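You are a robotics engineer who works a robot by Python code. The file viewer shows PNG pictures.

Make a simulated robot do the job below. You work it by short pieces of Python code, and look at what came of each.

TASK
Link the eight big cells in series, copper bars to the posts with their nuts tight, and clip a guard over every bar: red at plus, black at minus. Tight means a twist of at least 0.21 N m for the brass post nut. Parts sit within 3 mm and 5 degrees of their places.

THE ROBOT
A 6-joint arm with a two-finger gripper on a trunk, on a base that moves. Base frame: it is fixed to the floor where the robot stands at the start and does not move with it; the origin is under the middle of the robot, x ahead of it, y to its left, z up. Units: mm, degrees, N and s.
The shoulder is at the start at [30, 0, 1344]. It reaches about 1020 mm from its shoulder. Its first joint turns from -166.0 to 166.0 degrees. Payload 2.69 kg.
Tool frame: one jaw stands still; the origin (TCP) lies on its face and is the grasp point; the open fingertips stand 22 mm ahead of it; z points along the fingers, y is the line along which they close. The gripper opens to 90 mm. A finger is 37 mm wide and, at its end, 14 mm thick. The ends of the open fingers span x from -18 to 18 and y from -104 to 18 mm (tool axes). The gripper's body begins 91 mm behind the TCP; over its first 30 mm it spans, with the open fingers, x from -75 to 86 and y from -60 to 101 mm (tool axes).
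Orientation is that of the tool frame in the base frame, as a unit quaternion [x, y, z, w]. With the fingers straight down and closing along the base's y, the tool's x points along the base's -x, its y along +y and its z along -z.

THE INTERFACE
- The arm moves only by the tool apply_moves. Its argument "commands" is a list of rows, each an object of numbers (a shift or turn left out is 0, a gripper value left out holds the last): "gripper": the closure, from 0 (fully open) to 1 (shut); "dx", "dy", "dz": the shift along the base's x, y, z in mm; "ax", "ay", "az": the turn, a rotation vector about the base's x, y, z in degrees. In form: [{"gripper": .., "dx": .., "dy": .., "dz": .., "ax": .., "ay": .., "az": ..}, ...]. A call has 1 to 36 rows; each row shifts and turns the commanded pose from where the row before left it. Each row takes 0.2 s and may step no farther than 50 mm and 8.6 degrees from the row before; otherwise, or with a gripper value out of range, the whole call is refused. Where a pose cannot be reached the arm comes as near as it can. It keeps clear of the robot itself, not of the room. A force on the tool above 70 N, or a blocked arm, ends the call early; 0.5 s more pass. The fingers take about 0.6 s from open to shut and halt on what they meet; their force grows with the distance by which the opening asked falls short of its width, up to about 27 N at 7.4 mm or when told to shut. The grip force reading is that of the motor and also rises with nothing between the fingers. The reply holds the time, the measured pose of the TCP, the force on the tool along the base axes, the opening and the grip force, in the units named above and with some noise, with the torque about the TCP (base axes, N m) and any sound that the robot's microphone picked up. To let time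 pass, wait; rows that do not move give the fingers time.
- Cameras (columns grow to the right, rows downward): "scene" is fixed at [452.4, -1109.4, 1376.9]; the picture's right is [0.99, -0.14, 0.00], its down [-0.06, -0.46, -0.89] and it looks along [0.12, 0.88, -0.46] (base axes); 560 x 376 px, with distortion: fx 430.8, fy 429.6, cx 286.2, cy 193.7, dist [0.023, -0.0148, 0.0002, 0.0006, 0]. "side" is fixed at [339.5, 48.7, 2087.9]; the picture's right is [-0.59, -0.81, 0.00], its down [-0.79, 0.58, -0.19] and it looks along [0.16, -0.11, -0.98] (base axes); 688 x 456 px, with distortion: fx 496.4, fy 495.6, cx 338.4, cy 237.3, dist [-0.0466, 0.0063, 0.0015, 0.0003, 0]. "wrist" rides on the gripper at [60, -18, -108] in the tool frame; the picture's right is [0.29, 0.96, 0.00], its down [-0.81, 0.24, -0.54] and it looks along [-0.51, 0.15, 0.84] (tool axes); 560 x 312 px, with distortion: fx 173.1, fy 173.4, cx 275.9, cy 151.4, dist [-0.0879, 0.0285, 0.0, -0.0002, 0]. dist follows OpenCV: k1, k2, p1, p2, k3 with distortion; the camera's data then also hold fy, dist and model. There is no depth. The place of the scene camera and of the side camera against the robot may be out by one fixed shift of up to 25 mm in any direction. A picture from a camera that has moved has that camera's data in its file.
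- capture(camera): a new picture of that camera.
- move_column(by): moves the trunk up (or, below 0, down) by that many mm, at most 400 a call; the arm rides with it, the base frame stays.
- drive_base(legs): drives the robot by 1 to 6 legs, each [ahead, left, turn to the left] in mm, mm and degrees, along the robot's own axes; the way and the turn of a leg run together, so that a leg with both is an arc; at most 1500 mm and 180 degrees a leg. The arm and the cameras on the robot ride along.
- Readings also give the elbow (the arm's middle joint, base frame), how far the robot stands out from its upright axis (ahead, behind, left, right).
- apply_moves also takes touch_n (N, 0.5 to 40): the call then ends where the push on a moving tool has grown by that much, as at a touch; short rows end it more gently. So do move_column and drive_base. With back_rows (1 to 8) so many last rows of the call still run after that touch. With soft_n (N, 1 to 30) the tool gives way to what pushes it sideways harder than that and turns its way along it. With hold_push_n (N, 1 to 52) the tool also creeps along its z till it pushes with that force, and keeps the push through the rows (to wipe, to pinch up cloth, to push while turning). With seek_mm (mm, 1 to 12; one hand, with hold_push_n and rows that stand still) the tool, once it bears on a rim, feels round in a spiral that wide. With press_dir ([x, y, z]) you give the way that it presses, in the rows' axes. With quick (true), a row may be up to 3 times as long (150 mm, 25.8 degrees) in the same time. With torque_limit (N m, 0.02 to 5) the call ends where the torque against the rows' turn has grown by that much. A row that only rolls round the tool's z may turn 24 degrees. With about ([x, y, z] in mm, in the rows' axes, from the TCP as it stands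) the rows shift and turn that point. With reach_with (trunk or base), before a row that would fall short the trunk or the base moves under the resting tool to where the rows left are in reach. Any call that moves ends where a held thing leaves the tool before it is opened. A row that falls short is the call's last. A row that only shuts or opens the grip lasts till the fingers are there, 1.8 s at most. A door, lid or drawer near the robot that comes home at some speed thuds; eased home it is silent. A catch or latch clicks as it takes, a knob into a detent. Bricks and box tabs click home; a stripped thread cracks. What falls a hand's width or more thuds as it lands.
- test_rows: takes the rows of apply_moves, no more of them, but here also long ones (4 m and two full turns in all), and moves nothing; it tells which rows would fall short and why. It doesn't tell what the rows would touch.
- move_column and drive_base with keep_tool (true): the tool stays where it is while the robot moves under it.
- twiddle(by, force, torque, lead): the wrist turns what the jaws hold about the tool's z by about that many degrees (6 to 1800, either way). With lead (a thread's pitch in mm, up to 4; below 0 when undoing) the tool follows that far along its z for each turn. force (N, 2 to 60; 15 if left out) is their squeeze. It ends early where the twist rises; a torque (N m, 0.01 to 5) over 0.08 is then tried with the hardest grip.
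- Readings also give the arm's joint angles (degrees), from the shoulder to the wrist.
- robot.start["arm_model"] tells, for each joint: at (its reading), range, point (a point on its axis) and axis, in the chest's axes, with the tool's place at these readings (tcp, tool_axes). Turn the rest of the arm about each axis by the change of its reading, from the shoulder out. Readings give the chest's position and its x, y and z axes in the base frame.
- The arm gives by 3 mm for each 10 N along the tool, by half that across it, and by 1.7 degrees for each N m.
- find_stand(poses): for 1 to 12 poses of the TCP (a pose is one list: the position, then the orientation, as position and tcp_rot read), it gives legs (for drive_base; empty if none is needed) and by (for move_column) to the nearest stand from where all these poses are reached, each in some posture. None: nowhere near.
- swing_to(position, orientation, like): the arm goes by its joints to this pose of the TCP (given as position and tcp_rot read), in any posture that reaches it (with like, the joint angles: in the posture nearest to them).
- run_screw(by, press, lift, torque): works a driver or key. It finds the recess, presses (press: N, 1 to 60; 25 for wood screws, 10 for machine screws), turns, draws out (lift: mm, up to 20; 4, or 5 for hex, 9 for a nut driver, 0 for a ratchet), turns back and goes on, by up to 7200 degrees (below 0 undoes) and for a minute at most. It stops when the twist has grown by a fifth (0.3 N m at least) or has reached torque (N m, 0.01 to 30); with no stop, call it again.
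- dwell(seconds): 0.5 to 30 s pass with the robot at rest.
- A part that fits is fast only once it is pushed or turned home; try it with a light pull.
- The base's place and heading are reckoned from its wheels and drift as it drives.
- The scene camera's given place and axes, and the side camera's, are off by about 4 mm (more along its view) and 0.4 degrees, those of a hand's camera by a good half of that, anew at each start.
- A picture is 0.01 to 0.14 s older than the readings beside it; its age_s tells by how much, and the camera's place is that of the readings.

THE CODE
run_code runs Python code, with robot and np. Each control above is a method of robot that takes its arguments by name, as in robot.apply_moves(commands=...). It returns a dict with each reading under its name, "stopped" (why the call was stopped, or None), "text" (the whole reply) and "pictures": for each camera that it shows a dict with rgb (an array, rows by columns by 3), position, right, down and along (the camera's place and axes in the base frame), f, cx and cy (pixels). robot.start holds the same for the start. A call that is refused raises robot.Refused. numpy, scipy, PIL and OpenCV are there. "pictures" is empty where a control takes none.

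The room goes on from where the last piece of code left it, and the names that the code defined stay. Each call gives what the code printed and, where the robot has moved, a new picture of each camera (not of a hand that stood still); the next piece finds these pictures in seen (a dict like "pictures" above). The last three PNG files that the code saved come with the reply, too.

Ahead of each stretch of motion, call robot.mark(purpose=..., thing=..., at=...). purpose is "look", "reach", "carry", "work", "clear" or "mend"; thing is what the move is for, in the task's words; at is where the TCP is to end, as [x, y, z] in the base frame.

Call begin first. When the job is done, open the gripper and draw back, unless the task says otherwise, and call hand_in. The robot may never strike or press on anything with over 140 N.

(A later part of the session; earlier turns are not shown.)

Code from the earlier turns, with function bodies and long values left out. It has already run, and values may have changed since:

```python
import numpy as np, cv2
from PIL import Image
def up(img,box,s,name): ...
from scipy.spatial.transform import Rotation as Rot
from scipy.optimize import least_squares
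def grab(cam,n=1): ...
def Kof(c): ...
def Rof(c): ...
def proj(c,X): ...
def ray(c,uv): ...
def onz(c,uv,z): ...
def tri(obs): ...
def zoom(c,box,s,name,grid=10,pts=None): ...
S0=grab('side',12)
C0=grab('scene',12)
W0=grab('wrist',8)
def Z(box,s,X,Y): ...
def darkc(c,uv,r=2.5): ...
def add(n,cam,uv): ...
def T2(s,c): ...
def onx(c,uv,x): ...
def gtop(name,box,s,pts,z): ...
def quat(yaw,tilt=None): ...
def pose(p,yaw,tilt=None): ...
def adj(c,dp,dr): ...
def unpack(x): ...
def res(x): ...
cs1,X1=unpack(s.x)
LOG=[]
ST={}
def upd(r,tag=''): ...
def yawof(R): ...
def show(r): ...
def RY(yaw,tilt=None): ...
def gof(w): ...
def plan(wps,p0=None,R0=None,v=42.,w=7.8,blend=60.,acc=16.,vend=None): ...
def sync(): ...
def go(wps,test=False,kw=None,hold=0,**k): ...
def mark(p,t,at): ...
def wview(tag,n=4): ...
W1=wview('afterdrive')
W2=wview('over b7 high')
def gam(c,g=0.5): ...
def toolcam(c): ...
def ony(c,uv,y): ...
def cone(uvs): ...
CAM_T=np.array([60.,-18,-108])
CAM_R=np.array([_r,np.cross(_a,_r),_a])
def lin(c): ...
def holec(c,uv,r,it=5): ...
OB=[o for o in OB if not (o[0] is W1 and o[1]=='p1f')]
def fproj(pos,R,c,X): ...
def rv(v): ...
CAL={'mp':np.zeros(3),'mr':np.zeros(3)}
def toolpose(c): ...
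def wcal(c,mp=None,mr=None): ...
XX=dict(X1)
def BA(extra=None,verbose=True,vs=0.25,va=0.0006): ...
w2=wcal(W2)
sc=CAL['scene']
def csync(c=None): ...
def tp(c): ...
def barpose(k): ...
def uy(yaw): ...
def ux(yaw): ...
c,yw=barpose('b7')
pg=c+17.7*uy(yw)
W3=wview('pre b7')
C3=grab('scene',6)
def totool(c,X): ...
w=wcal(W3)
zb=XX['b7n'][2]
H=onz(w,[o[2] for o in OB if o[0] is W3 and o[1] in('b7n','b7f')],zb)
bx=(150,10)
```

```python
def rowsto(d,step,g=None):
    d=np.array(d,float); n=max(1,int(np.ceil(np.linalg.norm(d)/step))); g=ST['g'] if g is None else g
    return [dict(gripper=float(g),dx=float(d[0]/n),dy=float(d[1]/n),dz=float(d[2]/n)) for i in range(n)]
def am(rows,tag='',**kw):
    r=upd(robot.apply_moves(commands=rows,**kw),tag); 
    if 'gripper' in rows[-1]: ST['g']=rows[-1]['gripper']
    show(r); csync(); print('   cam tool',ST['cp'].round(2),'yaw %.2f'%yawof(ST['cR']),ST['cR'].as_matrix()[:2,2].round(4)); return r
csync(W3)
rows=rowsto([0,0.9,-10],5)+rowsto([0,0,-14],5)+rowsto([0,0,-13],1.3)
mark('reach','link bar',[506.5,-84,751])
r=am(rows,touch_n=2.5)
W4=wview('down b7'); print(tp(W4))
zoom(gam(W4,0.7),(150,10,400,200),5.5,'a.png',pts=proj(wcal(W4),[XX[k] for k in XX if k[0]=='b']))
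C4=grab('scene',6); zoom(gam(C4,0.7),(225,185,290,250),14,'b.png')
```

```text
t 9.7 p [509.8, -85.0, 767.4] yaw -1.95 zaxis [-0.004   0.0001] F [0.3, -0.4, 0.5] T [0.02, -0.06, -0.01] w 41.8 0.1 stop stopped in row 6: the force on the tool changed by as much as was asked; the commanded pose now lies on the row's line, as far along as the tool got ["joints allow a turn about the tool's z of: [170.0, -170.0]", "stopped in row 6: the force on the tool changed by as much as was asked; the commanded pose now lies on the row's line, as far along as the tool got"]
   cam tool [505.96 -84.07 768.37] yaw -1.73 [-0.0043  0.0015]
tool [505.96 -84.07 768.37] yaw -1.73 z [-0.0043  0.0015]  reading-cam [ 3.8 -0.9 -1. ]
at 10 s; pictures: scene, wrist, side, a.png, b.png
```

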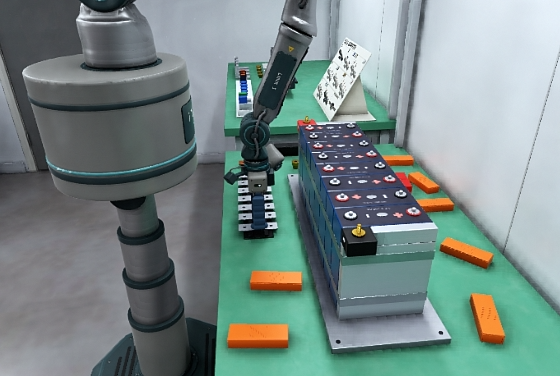

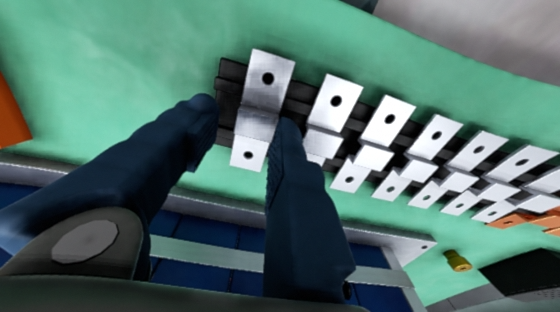

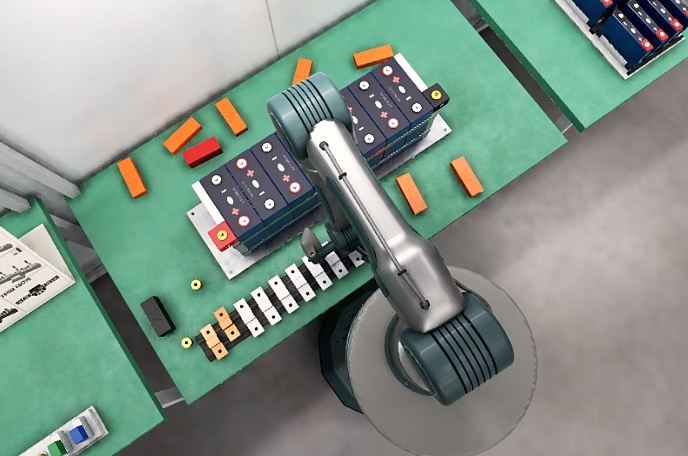

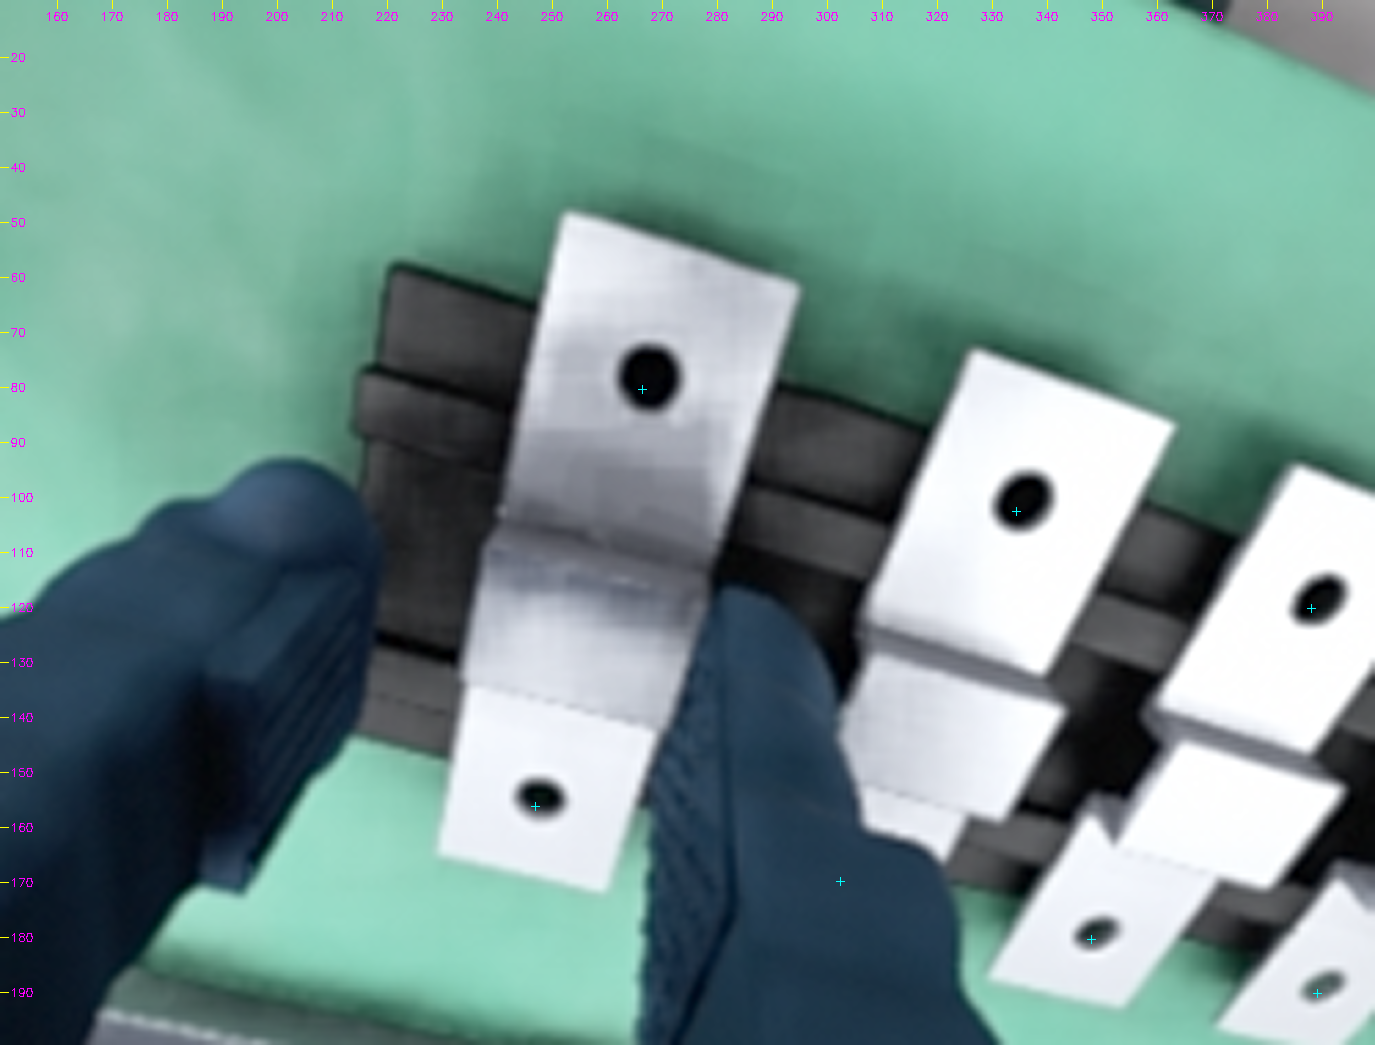

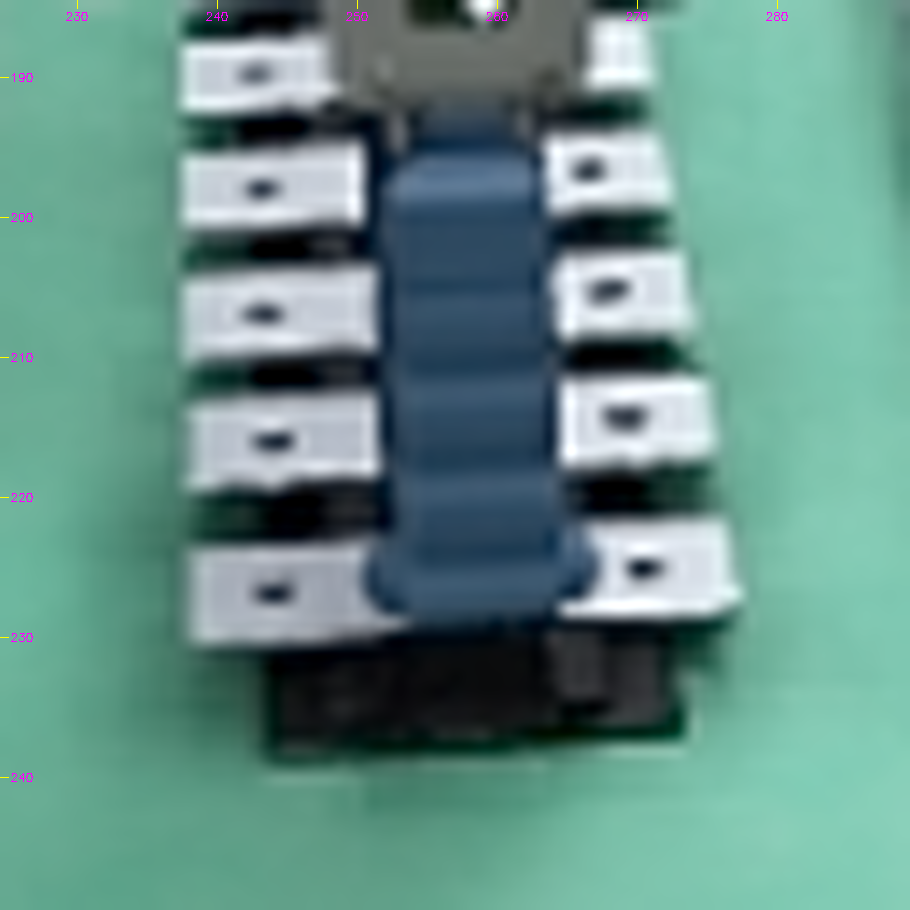

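```python
def pnp(c,ks,uvs,sg=None,ps=3.,pa=0.01,XXs=None):
    XXs=XXs or XX
    w=wcal(c); R=Rof(w); X=np.array([XXs[k] for k in ks]); uvs=np.array(uvs); sg=np.full(len(ks),0.15) if sg is None else np.array(sg)
    p,Rt=toolpose(c)
    def cam(e): Q=rv(e[3:]); return p+e[:3]+Q@(w['position']-p),R@Q.T
    def f(e): pos,Rc=cam(e); return np.r_[((fproj(pos,Rc,c,X)-uvs)/sg[:,None]).ravel(),e[:3]/ps,e[3:]/pa]
    s=least_squares(f,np.zeros(6),x_scale=[1,1,1,.005,.005,.005]); e=s.x
    pos,Rc=cam(e); q=dict(w); q['position']=pos; q['right'],q['down'],q['along']=Rc
    return p+e[:3],rv(e[3:])@Rt,q,e,np.sqrt(((fproj(pos,Rc,c,X)-uvs)**2).mean())
w=wcal(W4); ks=['b7n','b7f','b6n','b5n','b5f','b4n','b4f','b3n','b3f','b2n','b2f','b1f']; uvs=[]
for k in ks:
    u0=proj(w,XX[k])[0]+[1.2,-1.5]; rr=7.5 if k in('b7n','b6n','b5n') else 6 if k[1] in '7654' else 4.5
    uv,a=holec(W4,u0,rr); uvs.append(uv)
p,Rt,q,e,rms=pnp(W4,ks,uvs); print(p.round(2),e[:3].round(2),np.degrees(e[3:]).round(2),rms, 'reading',W4['tcp'])
print(((np.array([XX['b7n'],XX['b7f']])-p)@Rt).round(2))
for V in (W2,W3):
    o=[o for o in OB if o[0] is V]; p_,Rt_,q_,e,rms=pnp(V,[a[1] for a in o],[a[2] for a in o]); print(V['tag'],p_.round(2),e[:3].round(2),np.degrees(e[3:]).round(2),rms,'reading',V['tcp'])
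print('hump',((onz(q,[Z((150,10),5.5,*a) for a in [(483,546),(709,596),(657,735),(460,680)]],749.5)-p)@Rt).round(1))
zoom(gam(W4,0.6),(255,100,315,220),9,'a.png')
print(LOG[-1][1]['text'])
```

```text
[507.56 -84.66 768.67] [ 1.6  -0.59  0.3 ] [ 0.04  0.01 -0.03] 0.10196370081548742 reading [509.8 -85.  767.4]
[[ 36.57 -17.56  29.75]
 [-35.26 -17.5   29.44]]
over b7 high [500.78 -39.72 903.05] [-0.31  0.38 -0.29] [0.02 0.02 0.01] 0.07159556642980065 reading [502.6 -41.2 902.5]
pre b7 [506.93 -85.2  784.5 ] [ 0.38 -0.43  0.22] [ 0.   -0.   -0.04] 0.05346124853848828 reading [508.  -85.6 783.7]
hump [[ 10.7 -33.8  19.1]
 [ 12.5  -1.7  19.2]
 [-11.4  -2.7  19.1]
 [-10.6 -33.5  19.1]]
t: 9.7
position: [509.8, -85.0, 767.4]
tcp_rot: [0.017, 1.0, 0.0, -0.002]
wrist_force: [0.3, -0.4, 0.5]
wrist_torque: [0.02, -0.06, -0.01]
grip_width: 41.8
gripper_force: 0.1
joint angles: [5.0, 81.4, 0.0, 122.7, -0.3, -24.1, -2.9]
elbow: [622.9, -98.0, 1365.5]
joints allow a turn about the tool's z of: [170.0, -170.0]
trunk travel left (down, up): [-413.0, 127.0]
robot x, y, heading: [188.4, -57.8, -0.0]
stands out: [513.0, 270.0, 270.0, 270.0]
chest position: [192.0, -59.9, 1343.6]
chest axes: [[1.0, -0.001, -0.0031], [0.001, 1.0, 0.0002], [0.0031, -0.0002, 1.0]]
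stopped in row 6: the force on the tool changed by as much as was asked; the commanded pose now lies on the row's line, as far along as the tool got
at 10 s; pictures: a.png
```

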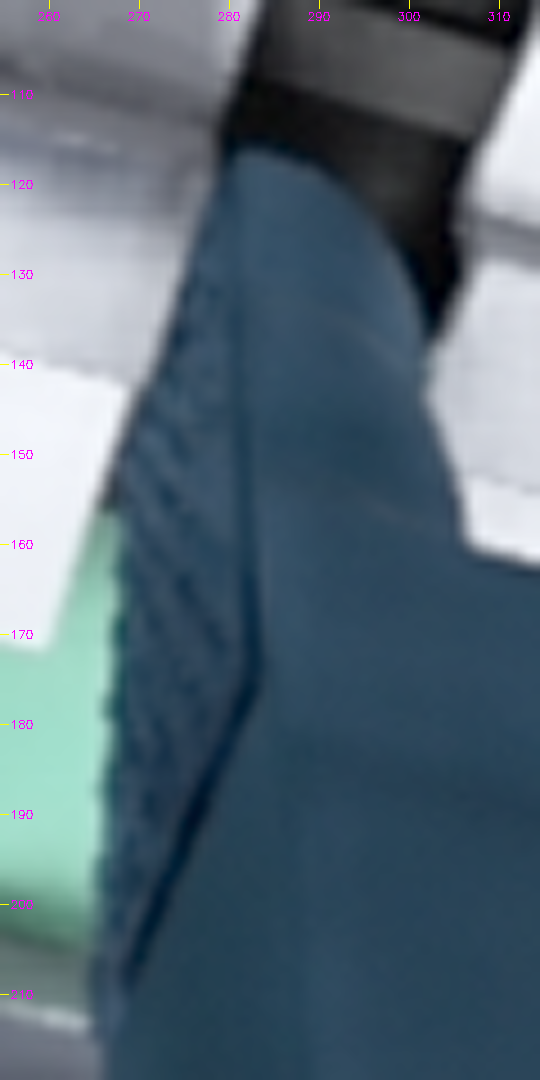

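```python
print(seen['wrist']['position'],ST['r']['pictures']['wrist']['position'] if 'wrist' in ST['r']['pictures'] else None,W4['position'])
rows=rowsto([-0.6,2.0,0],3)+rowsto([0,0,-9],3)+rowsto([0,0,-12],1.2)
r=am(rows,touch_n=3)
W5=wview('down b7 2'); print(tp(W5))
def rackpnp(V,ks,shift=(0,0),verbose=True):
    w=wcal(V); 
    for it in range(2):
        uvs=[];kk=[]
        for k in ks:
            u0=proj(w,XX[k])[0]+(shift if it==0 else 0); d=np.linalg.norm(XX[k]-w['position']); rr=4.4*173/((XX[k]-w['position'])@w['along'])+2.0
            if not(8<u0[0]<550 and 8<u0[1]<300): continue
            uv,a=holec(V,u0,rr); uvs.append(uv);kk.append(k)
        p,Rt,w,e,rms=pnp(V,kk,uvs)
    if verbose: print('pnp',p.round(2),'yaw %.2f'%yawof(Rot.from_matrix(Rt)),Rt[:2,2].round(4),'e',e[:3].round(2),np.degrees(e[3:]).round(2),'rms %.2f'%rms)
    return p,Rt,w,dict(zip(kk,uvs))
p,Rt,q,uv=rackpnp(W5,['b7n','b7f','b6n','b5n','b5f','b4n','b4f','b3n','b3f','b2f'])
print(((np.array([XX['b7n'],XX['b7f']])-p)@Rt).round(2))
zoom(gam(W5,0.7),(150,10,400,200),5.5,'a.png',pts=proj(q,[XX[k] for k in XX if k[0]=='b']))
C5=grab('scene',6); zoom(gam(C5,0.7),(225,185,290,250),14,'b.png')
```

```text
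[ 445.9 -100.4  876.6] None [ 445.9 -100.4  876.6]
t 10.7 p [507.5, -83.1, 768.2] yaw -1.95 zaxis [-0.004   0.0001] F [-0.2, -0.4, 1.0] T [0.02, 0.01, 0.0] w 41.8 0.0 stop stopped in row 3: the force on the tool changed by as much as was asked; the commanded pose now lies on the row's line, as far along as the tool got ["joints allow a turn about the tool's z of: [170.0, -170.0]", "stopped in row 3: the force on the tool changed by as much as was asked; the commanded pose now lies on the row's line, as far along as the tool got"]
   cam tool [507.02 -81.43 768.15] yaw -1.83 [-0.0048  0.0027]
tool [507.02 -81.43 768.15] yaw -1.83 z [-0.0048  0.0027]  reading-cam [ 0.5 -1.7  0. ]
pnp [505.98 -83.3  769.54] yaw -1.74 [-0.0048 -0.0005] e [-1.04 -1.88  1.39] [-0.19 -0.01  0.09] rms 0.16
[[ 34.95 -18.77  30.66]
 [-36.88 -18.74  30.34]]
at 11 s; pictures: scene, wrist, side, a.png, b.png
```

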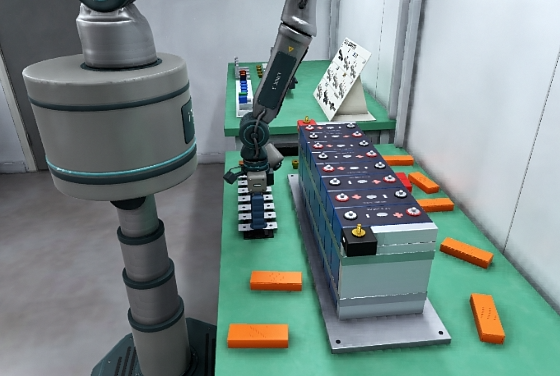

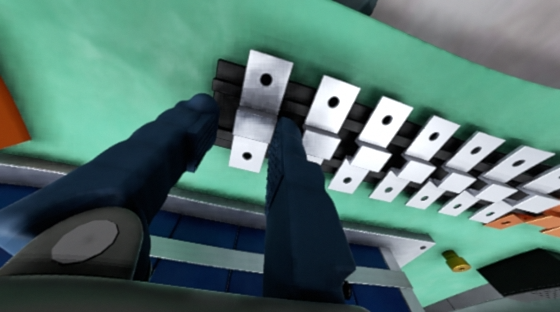

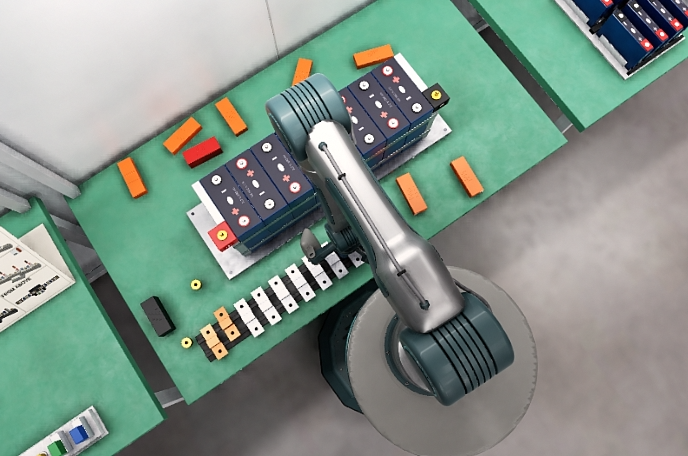

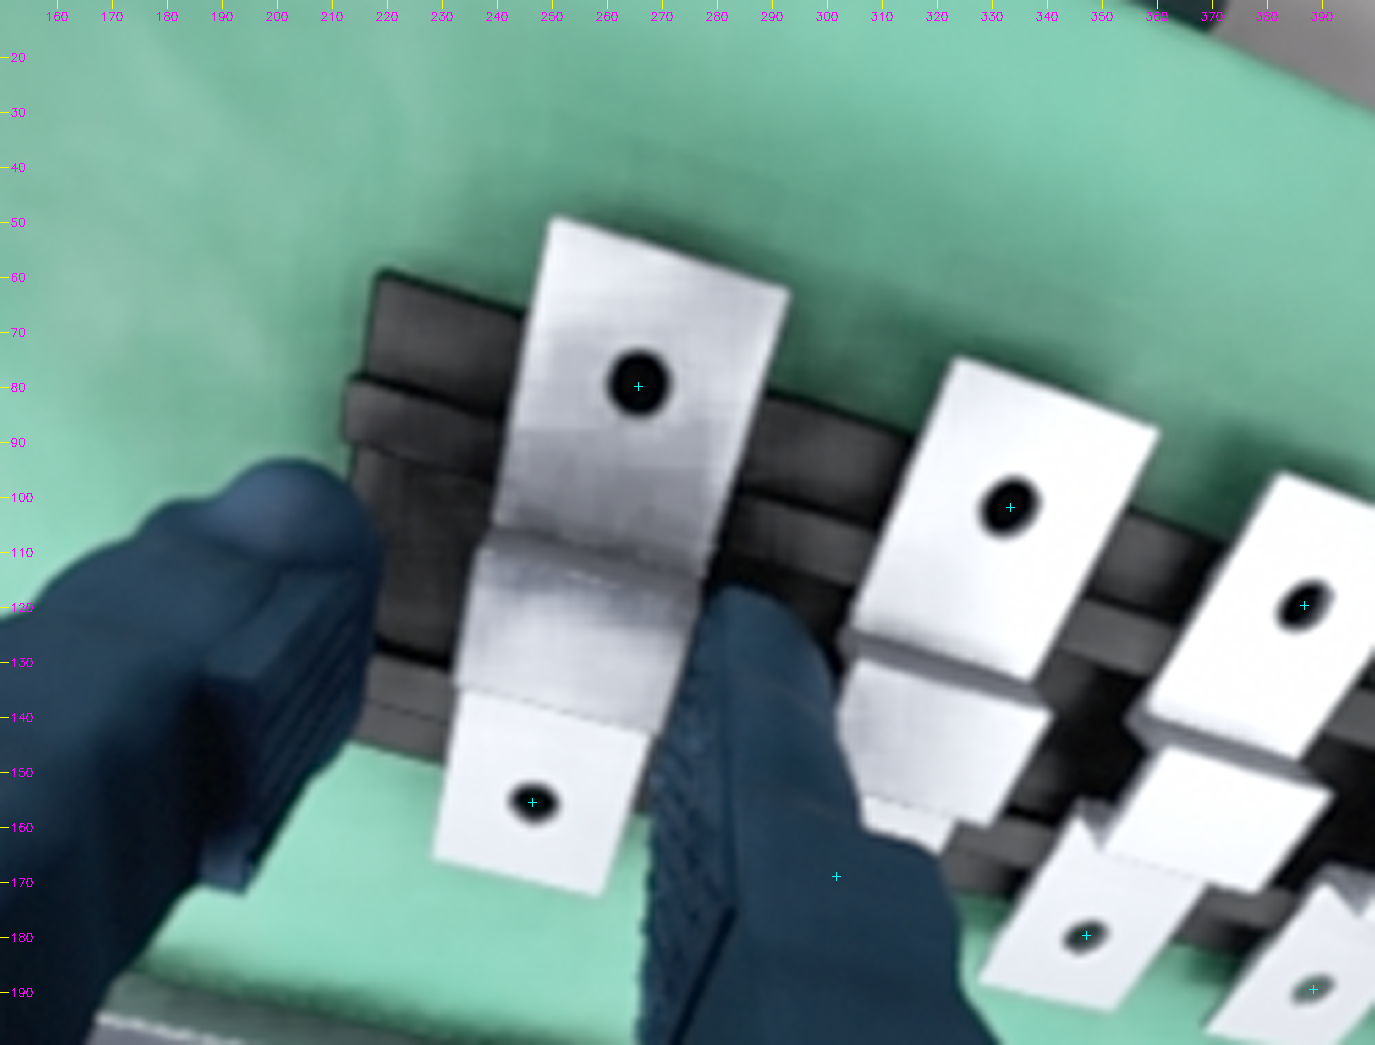

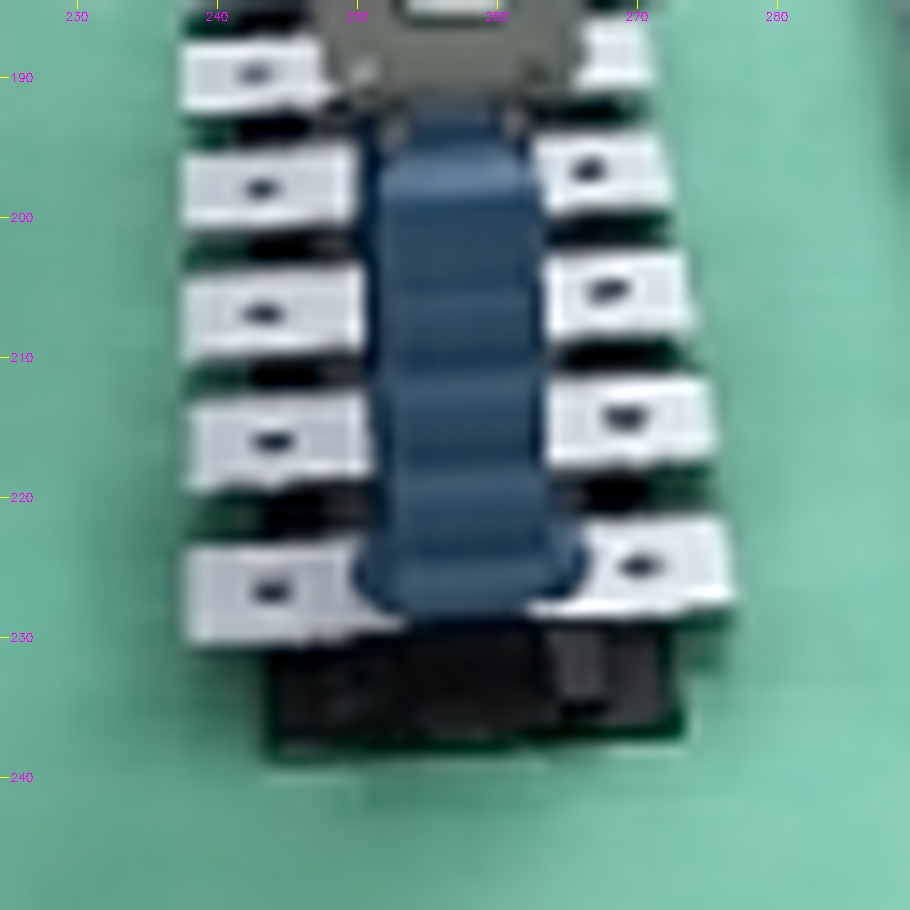

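```python
for V in (W4,W5):
    p,Rt,q,uv=rackpnp(V,['b6n','b5n','b5f','b4n','b4f','b3n','b3f','b2f','b2n','b1f'])
    H=onz(q,[holec(V,proj(q,XX[k])[0],7)[0] for k in ('b7n','b7f')],739.05); print(H.round(2),((H-p)@Rt).round(2))
WT=dict(W5); WT['position']=CAM_T+CAL['mp']; WT['right'],WT['down'],WT['along']=CAM_R@rv(CAL['mr']).T
a=zoom(gam(W5,0.5),(258,105,312,165),14,None); b=zoom(gam(W0,0.6),(258,105,312,165),14,None)
Image.fromarray(np.hstack([a,b])).save('a.png')
a=zoom(gam(W5,0.5),(250,150,320,230),12,None); b=zoom(gam(W0,0.6),(250,150,320,230),12,None)
Image.fromarray(np.hstack([a,b])).save('b.png')
```

```text
pnp [507.55 -84.6  768.48] yaw -1.78 [-0.0038  0.0028] e [ 1.59 -0.53  0.11] [ 0.08 -0.03 -0.05] rms 0.08
[[ 470.26 -100.97  739.05]
 [ 541.84 -103.13  739.05]] [[ 36.64 -17.6   29.52]
 [-34.96 -17.54  29.24]]
pnp [506.03 -82.93 768.76] yaw -1.76 [-0.0046  0.002 ] e [-0.99 -1.5   0.61] [-0.04 -0.01  0.07] rms 0.08
[[ 469.91 -100.48  739.05]
 [ 541.73 -102.38  739.05]] [[ 35.42 -18.71  29.85]
 [-36.43 -18.4   29.51]]
at 11 s; pictures: a.png, b.png
```

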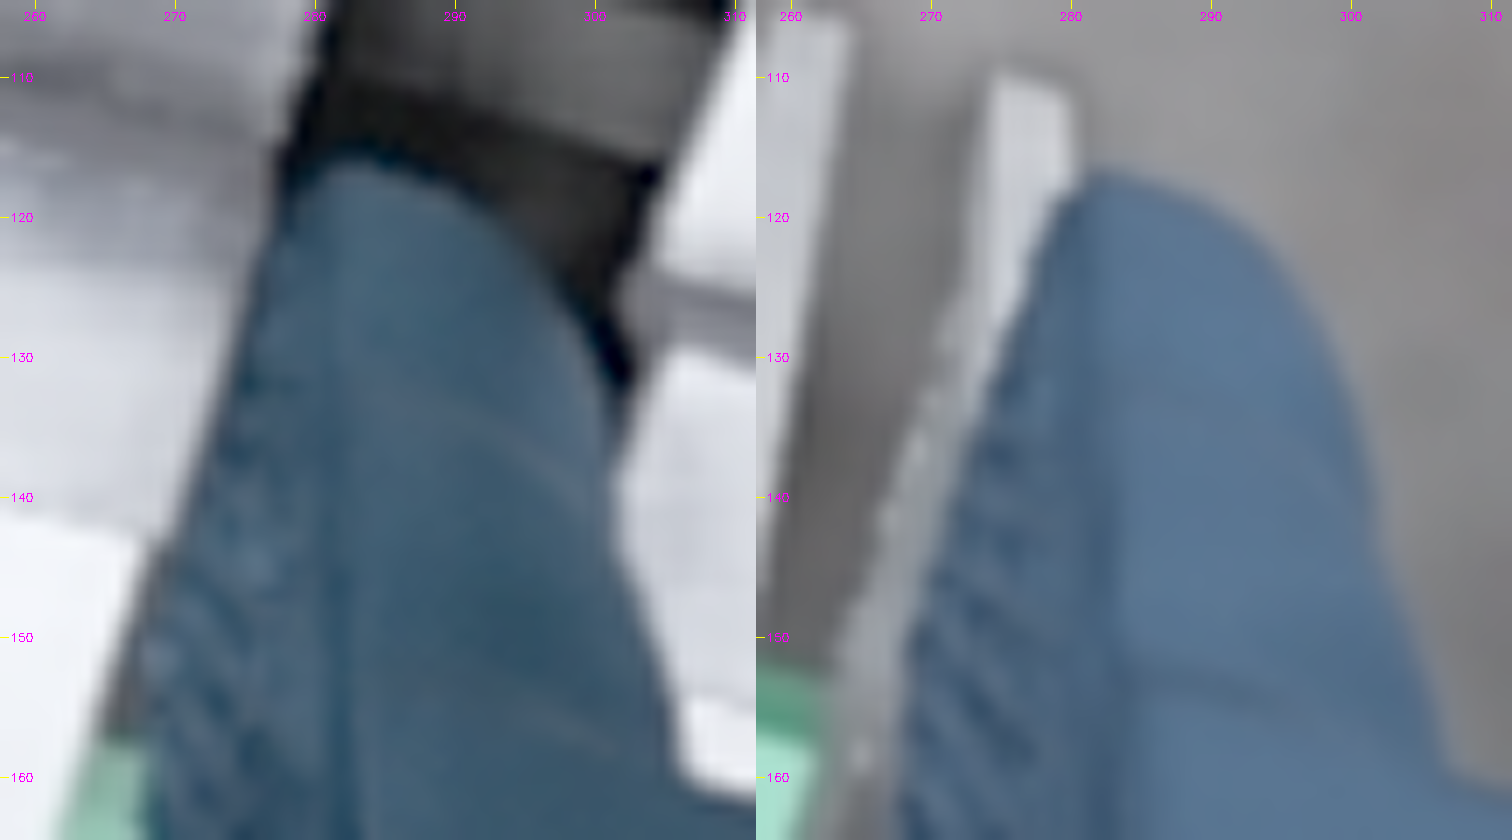

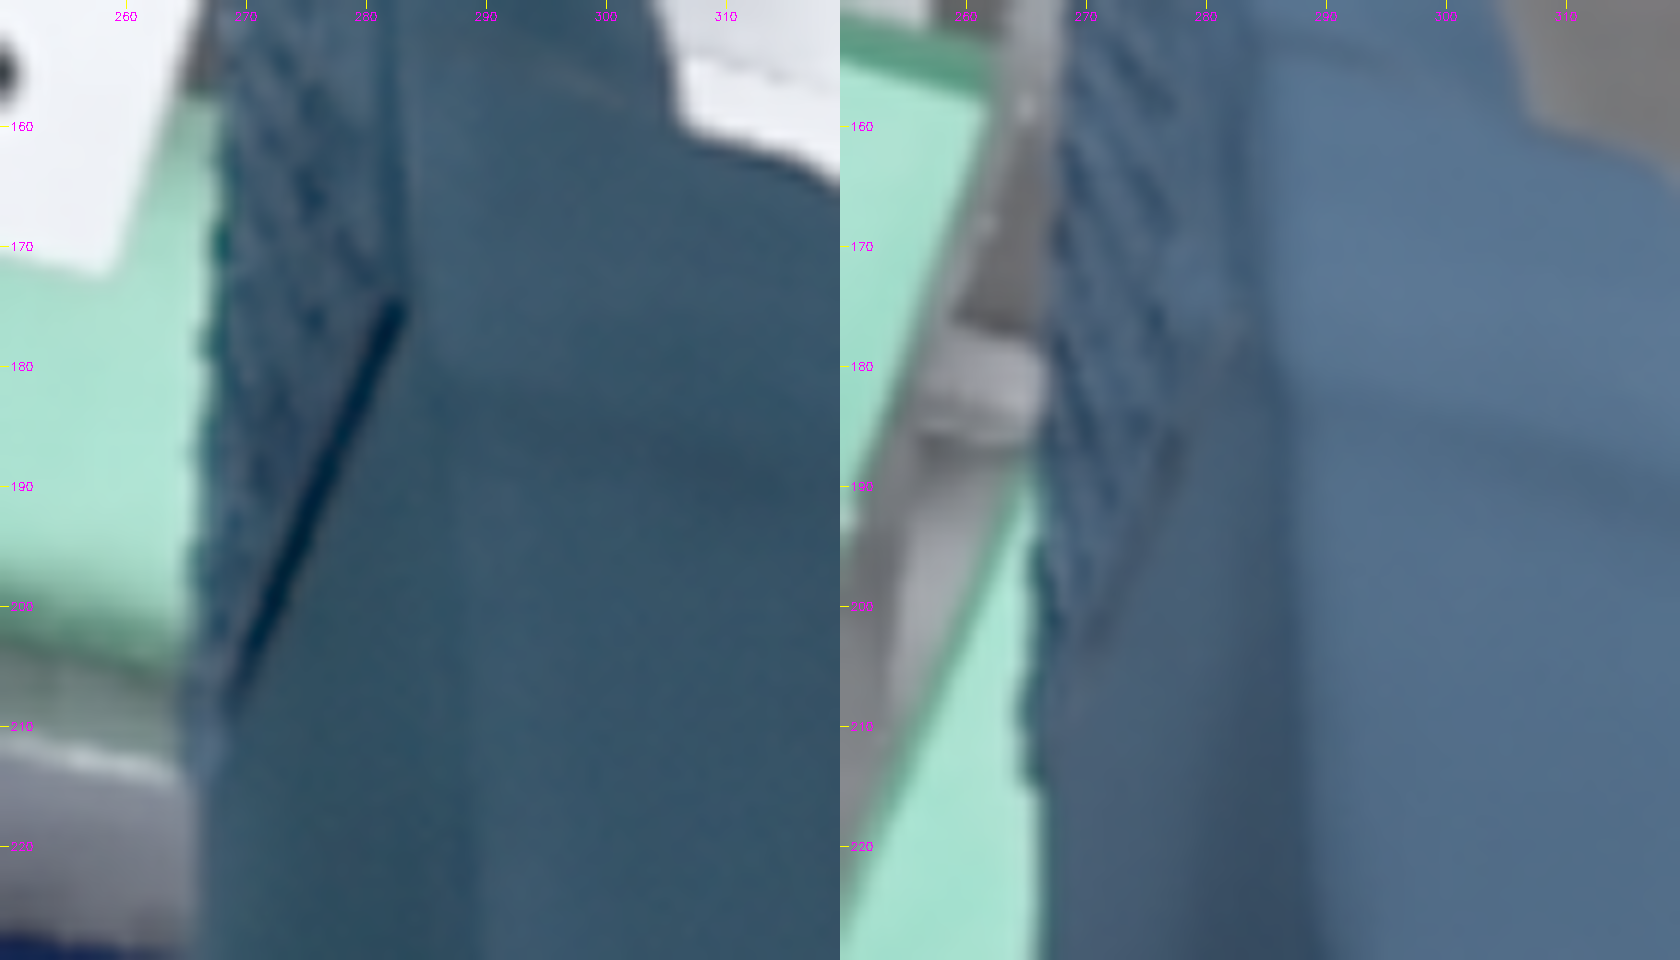

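```python
mark('mend','link bar',[506.5,-80.5,751])
rows=rowsto([0,0.5,2],3)+rowsto([0.3,2.2,0],3)+rowsto([0,0,-10],2.5)+rowsto([0,0,-13],1.2)
r=am(rows,touch_n=3)
W6=wview('down b7 3'); 
p,Rt,q,uv=rackpnp(W6,['b6n','b5n','b5f','b4n','b4f','b3n','b3f','b2f'])
H=onz(q,[holec(W6,proj(q,XX[k])[0],7.5)[0] for k in ('b7n','b7f')],739.05); print(H.round(2),((H-p)@Rt).round(2))
zoom(gam(W6,0.7),(150,10,400,200),5.5,'a.png',pts=proj(q,[XX[k] for k in XX if k[0]=='b']))
C5=grab('scene',6); zoom(gam(C5,0.7),(225,185,290,250),14,'b.png')
```

```text
t 13.8 p [507.5, -78.8, 753.9] yaw -1.95 zaxis [-0.004   0.0001] F [0.3, -0.2, 0.5] T [-0.04, -0.01, 0.0] w 41.8 0.1 stop stopped in row 13: the force on the tool changed by as much as was asked; the commanded pose now lies on the row's line, as far along as the tool got ["joints allow a turn about the tool's z of: [170.0, -170.0]", "stopped in row 13: the force on the tool changed by as much as was asked; the commanded pose now lies on the row's line, as far along as the tool got"]
   cam tool [507.52 -78.55 754.3 ] yaw -1.79 [-0.002   0.0012]
pnp [506.81 -79.18 754.75] yaw -1.82 [-0.0021  0.0016] e [-0.7  -0.63  0.45] [ 0.02  0.01 -0.03] rms 0.07
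[[ 469.77 -100.45  739.05]
 [ 541.56 -102.37  739.05]] [[ 36.32 -22.46  15.75]
 [-35.49 -22.1   15.59]]
at 14 s; pictures: scene, wrist, side, a.png, b.png
```

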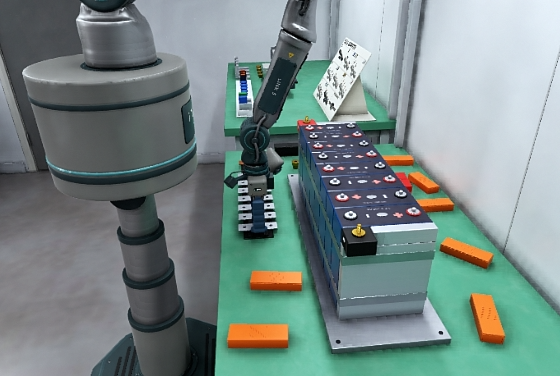

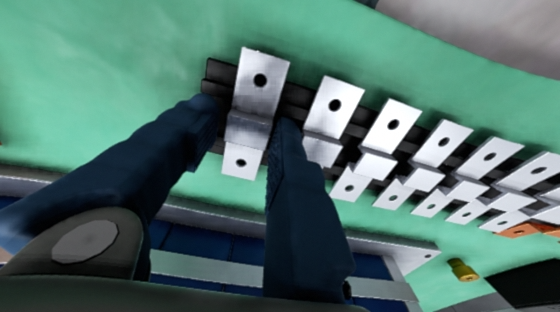

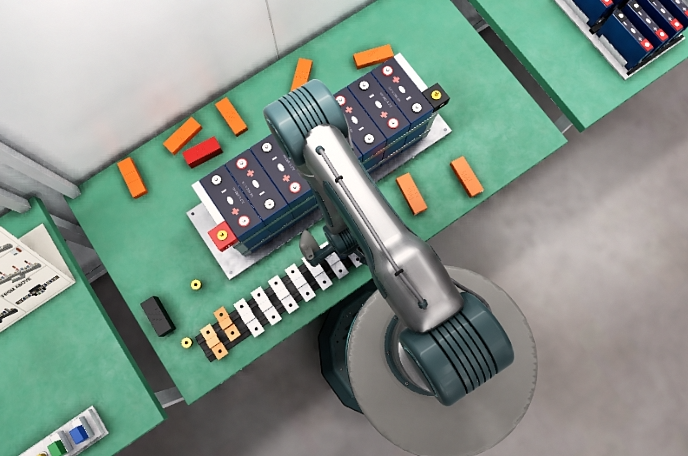

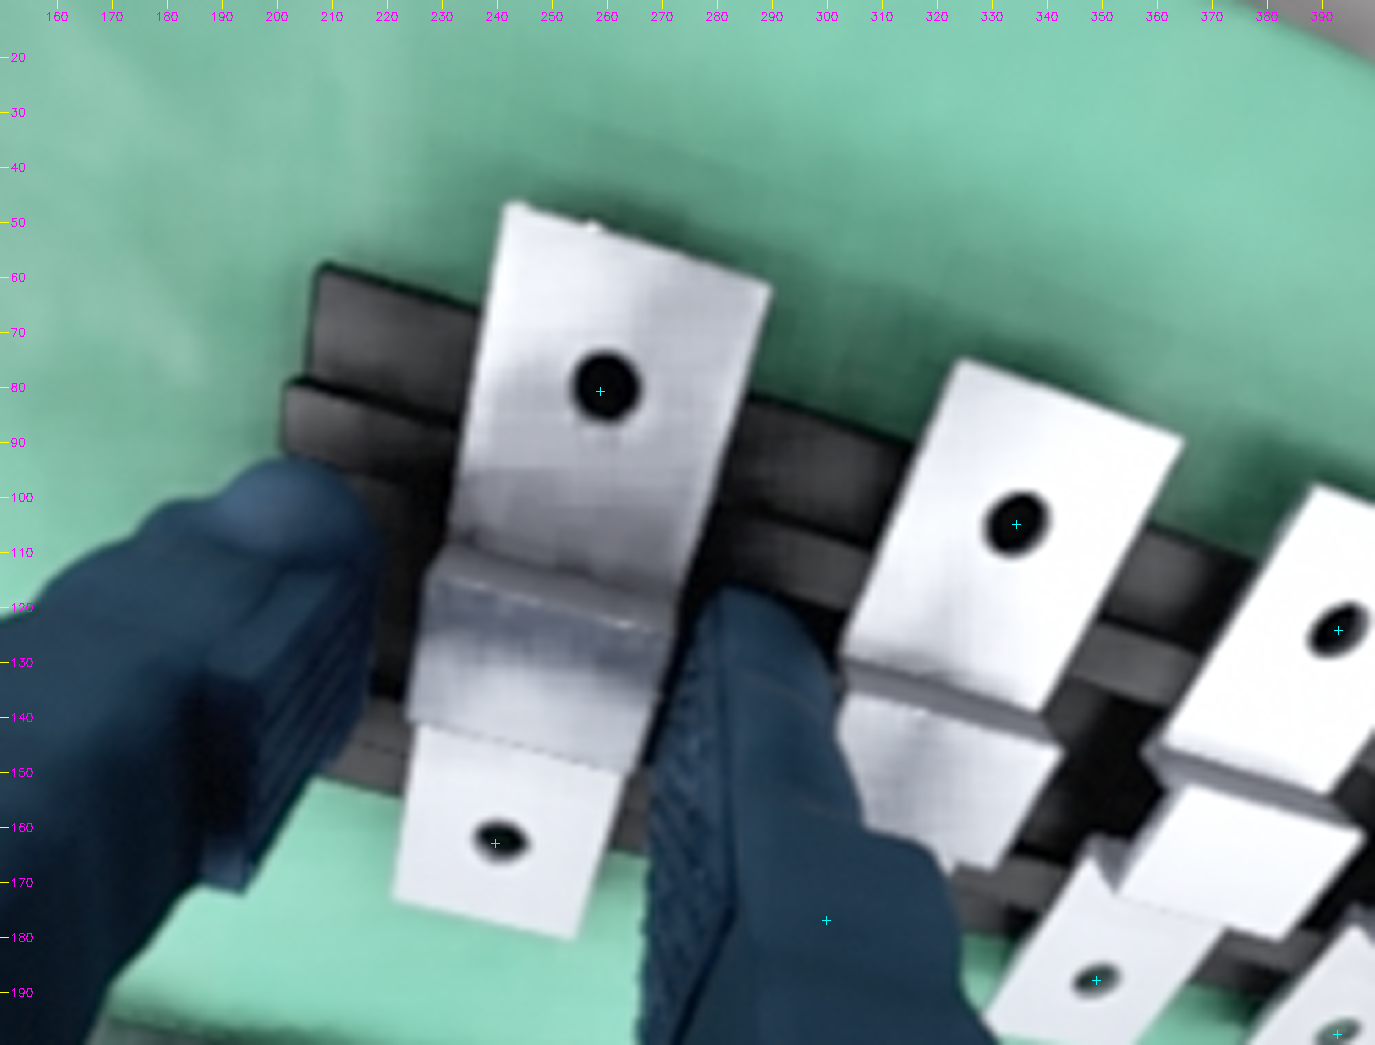

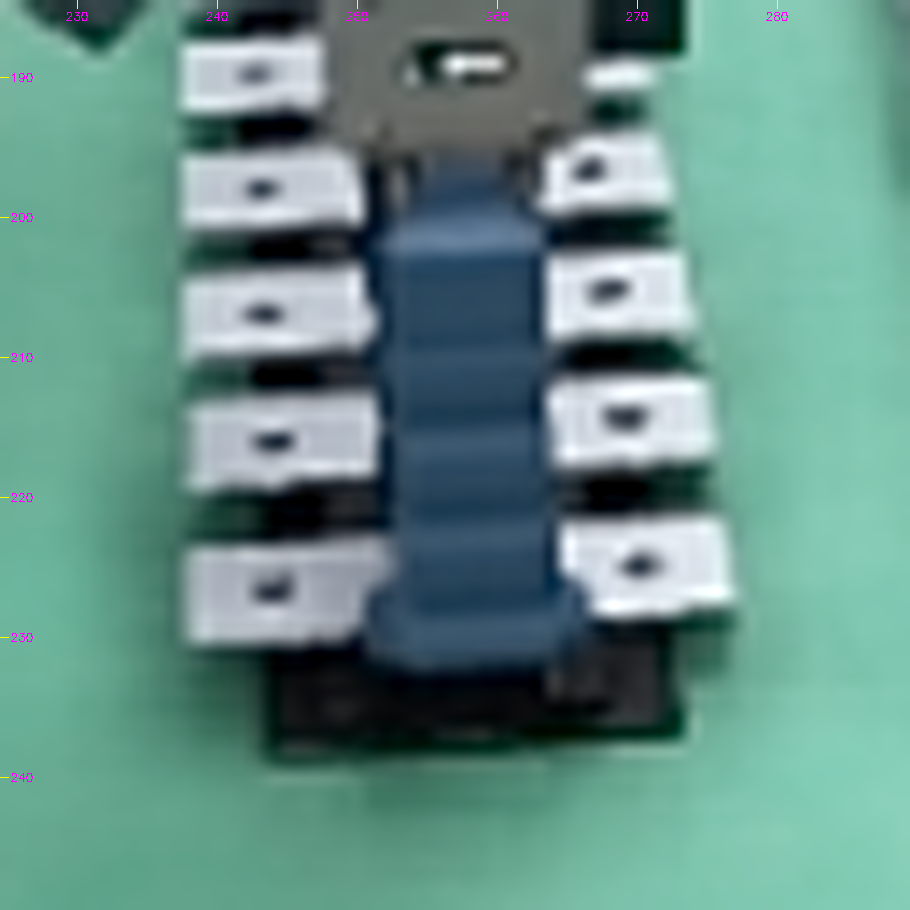

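```python
mark('reach','link bar',[506.8,-81,755])
r=am([dict(gripper=gof(38),dy=-1.5,dz=0.4),dict(gripper=gof(33),dy=-1.0),dict(gripper=gof(22)),dict(gripper=gof(22))])
W7=wview('grip b7'); 
p,Rt,q,uv=rackpnp(W7,['b6n','b5n','b5f','b4n','b4f','b3n','b3f','b2f'])
hs=[holec(W7,proj(q,p+Rt@np.array([x,-18,15.7]))[0],7.5)[0] for x in (36,-36)]
H=onz(q,hs,739.05); print(hs,H.round(2),((H-p)@Rt).round(2))
zoom(gam(W7,0.7),(170,20,350,200),7,'a.png',pts=hs)
C5=grab('scene',6); zoom(gam(C5,0.7),(225,185,290,250),14,'b.png')
```

```text
t 15.1 p [507.8, -82.0, 753.7] yaw -1.83 zaxis [0.004  0.0019] F [0.7, 0.2, -0.4] T [-0.02, 0.0, 0.01] w 31.1 25.6 stop None ['mean force: [-0.46, -0.12, 0.1]', "joints allow a turn about the tool's z of: [170.0, -170.0]"]
   cam tool [506.32 -81.51 754.09] yaw -1.81 [0.0026 0.0018]
pnp [506.48 -81.8  754.75] yaw -1.75 [0.0044 0.0014] e [ 0.16 -0.29  0.66] [-0.02 -0.1   0.06] rms 0.06
[array([265.42717205,  81.95268056]), array([244.80104812, 163.25488901])] [[ 469.69  -99.06  739.05]
 [ 541.42 -101.21  739.05]] [[ 36.32 -18.4   15.52]
 [-35.45 -18.36  15.83]]
at 15 s; pictures: scene, wrist, side, a.png, b.png
```

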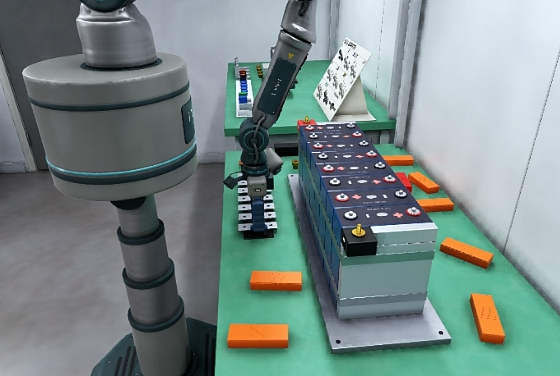

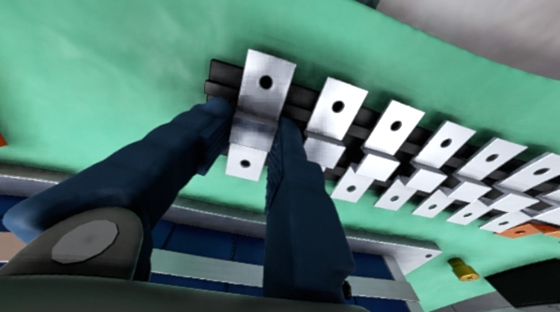

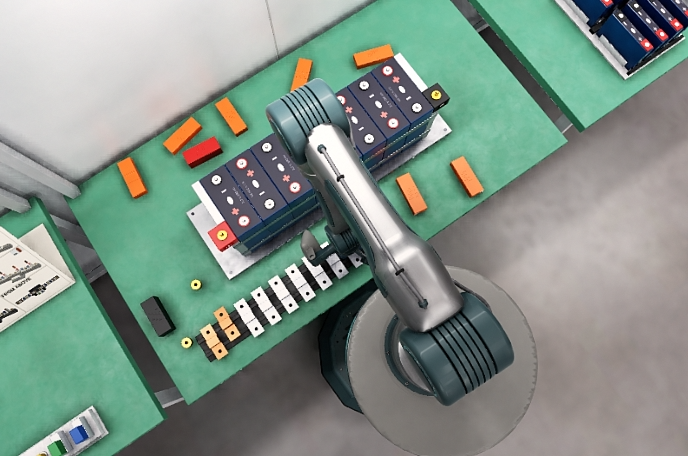

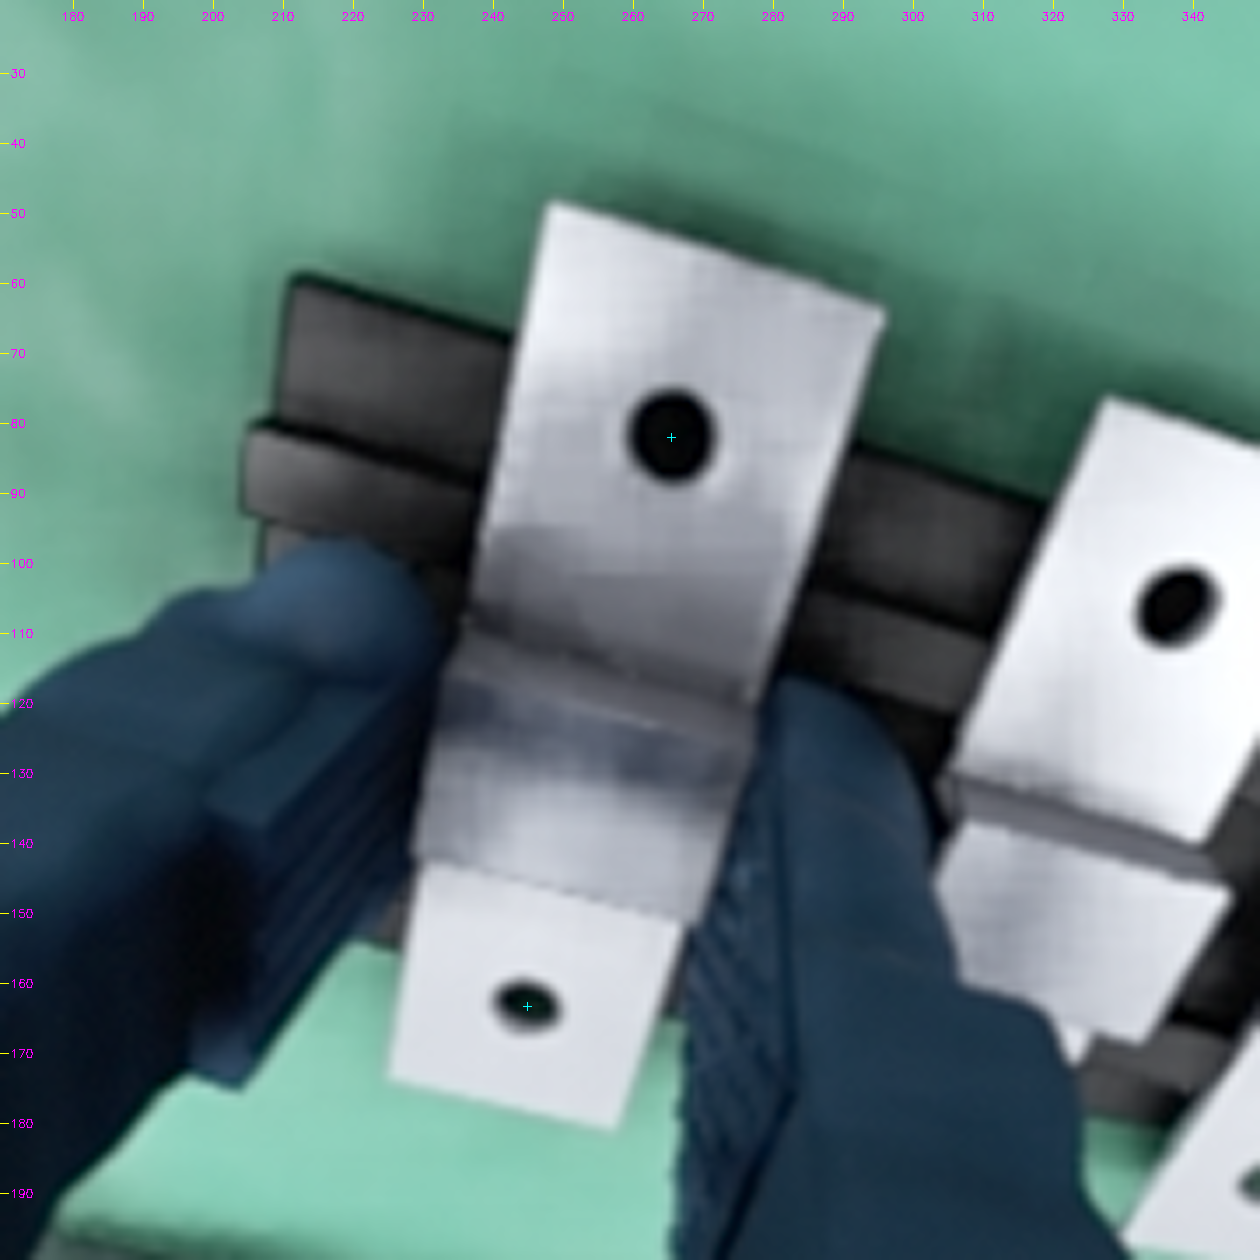

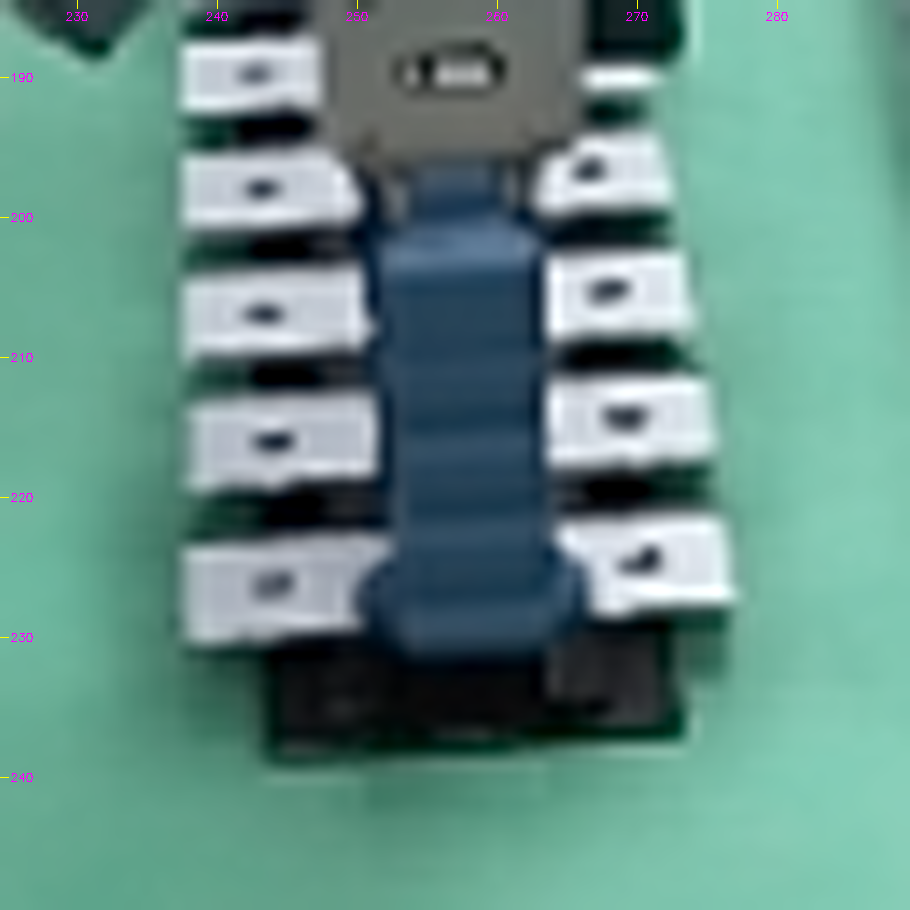

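```python
HB={'b7':((H-p)@Rt)}; HUV={'b7':hs}
ST['cp']=p.copy(); ST['cR']=Rot.from_matrix(Rt)
p0=ST['cp'].copy()
wp=[(p0+[0,0,110],RY(-1.8)),((560,-200,1060),RY(50)),((715,-380,1040),RY(88.2))]
go(wp,test=True,blend=[70,120])
mark('carry','link bar',[771,-387,966])
r=go(wp,blend=[70,120])
W8=wview('pack 1'); print(tp(W8))
print([holec(W8,u,7.5)[0].round(2) for u in hs],hs)
zoom(W8,(0,0,560,312),2.8,'a.png',grid=20,pts=proj(wcal(W8),[XX[k] for k in XX if k[0] in 'tP']))
```

```text
18 every row is in reach
t 19.8 p [716.8, -380.9, 1038.3] yaw 87.89 zaxis [ 0.0013 -0.0071] F [0.2, 0.2, -0.4] T [0.03, -0.01, 0.0] w 31.1 25.3 stop None ["joints allow a turn about the tool's z of: [290.0, -50.0]"]
   rows 18 err [ 1.8 -0.9 -1.7] [-0.41 -0.07 -0.31]
tool [ 716.53 -381.25 1039.7 ] yaw 88.01 z [ 0.0059 -0.0068]  reading-cam [ 0.3  0.3 -1.4]
[array([265.61,  81.89]), array([244.72, 163.6 ])] [array([265.42717205,  81.95268056]), array([244.80104812, 163.25488901])]
at 20 s; pictures: scene, wrist, side, a.png
```

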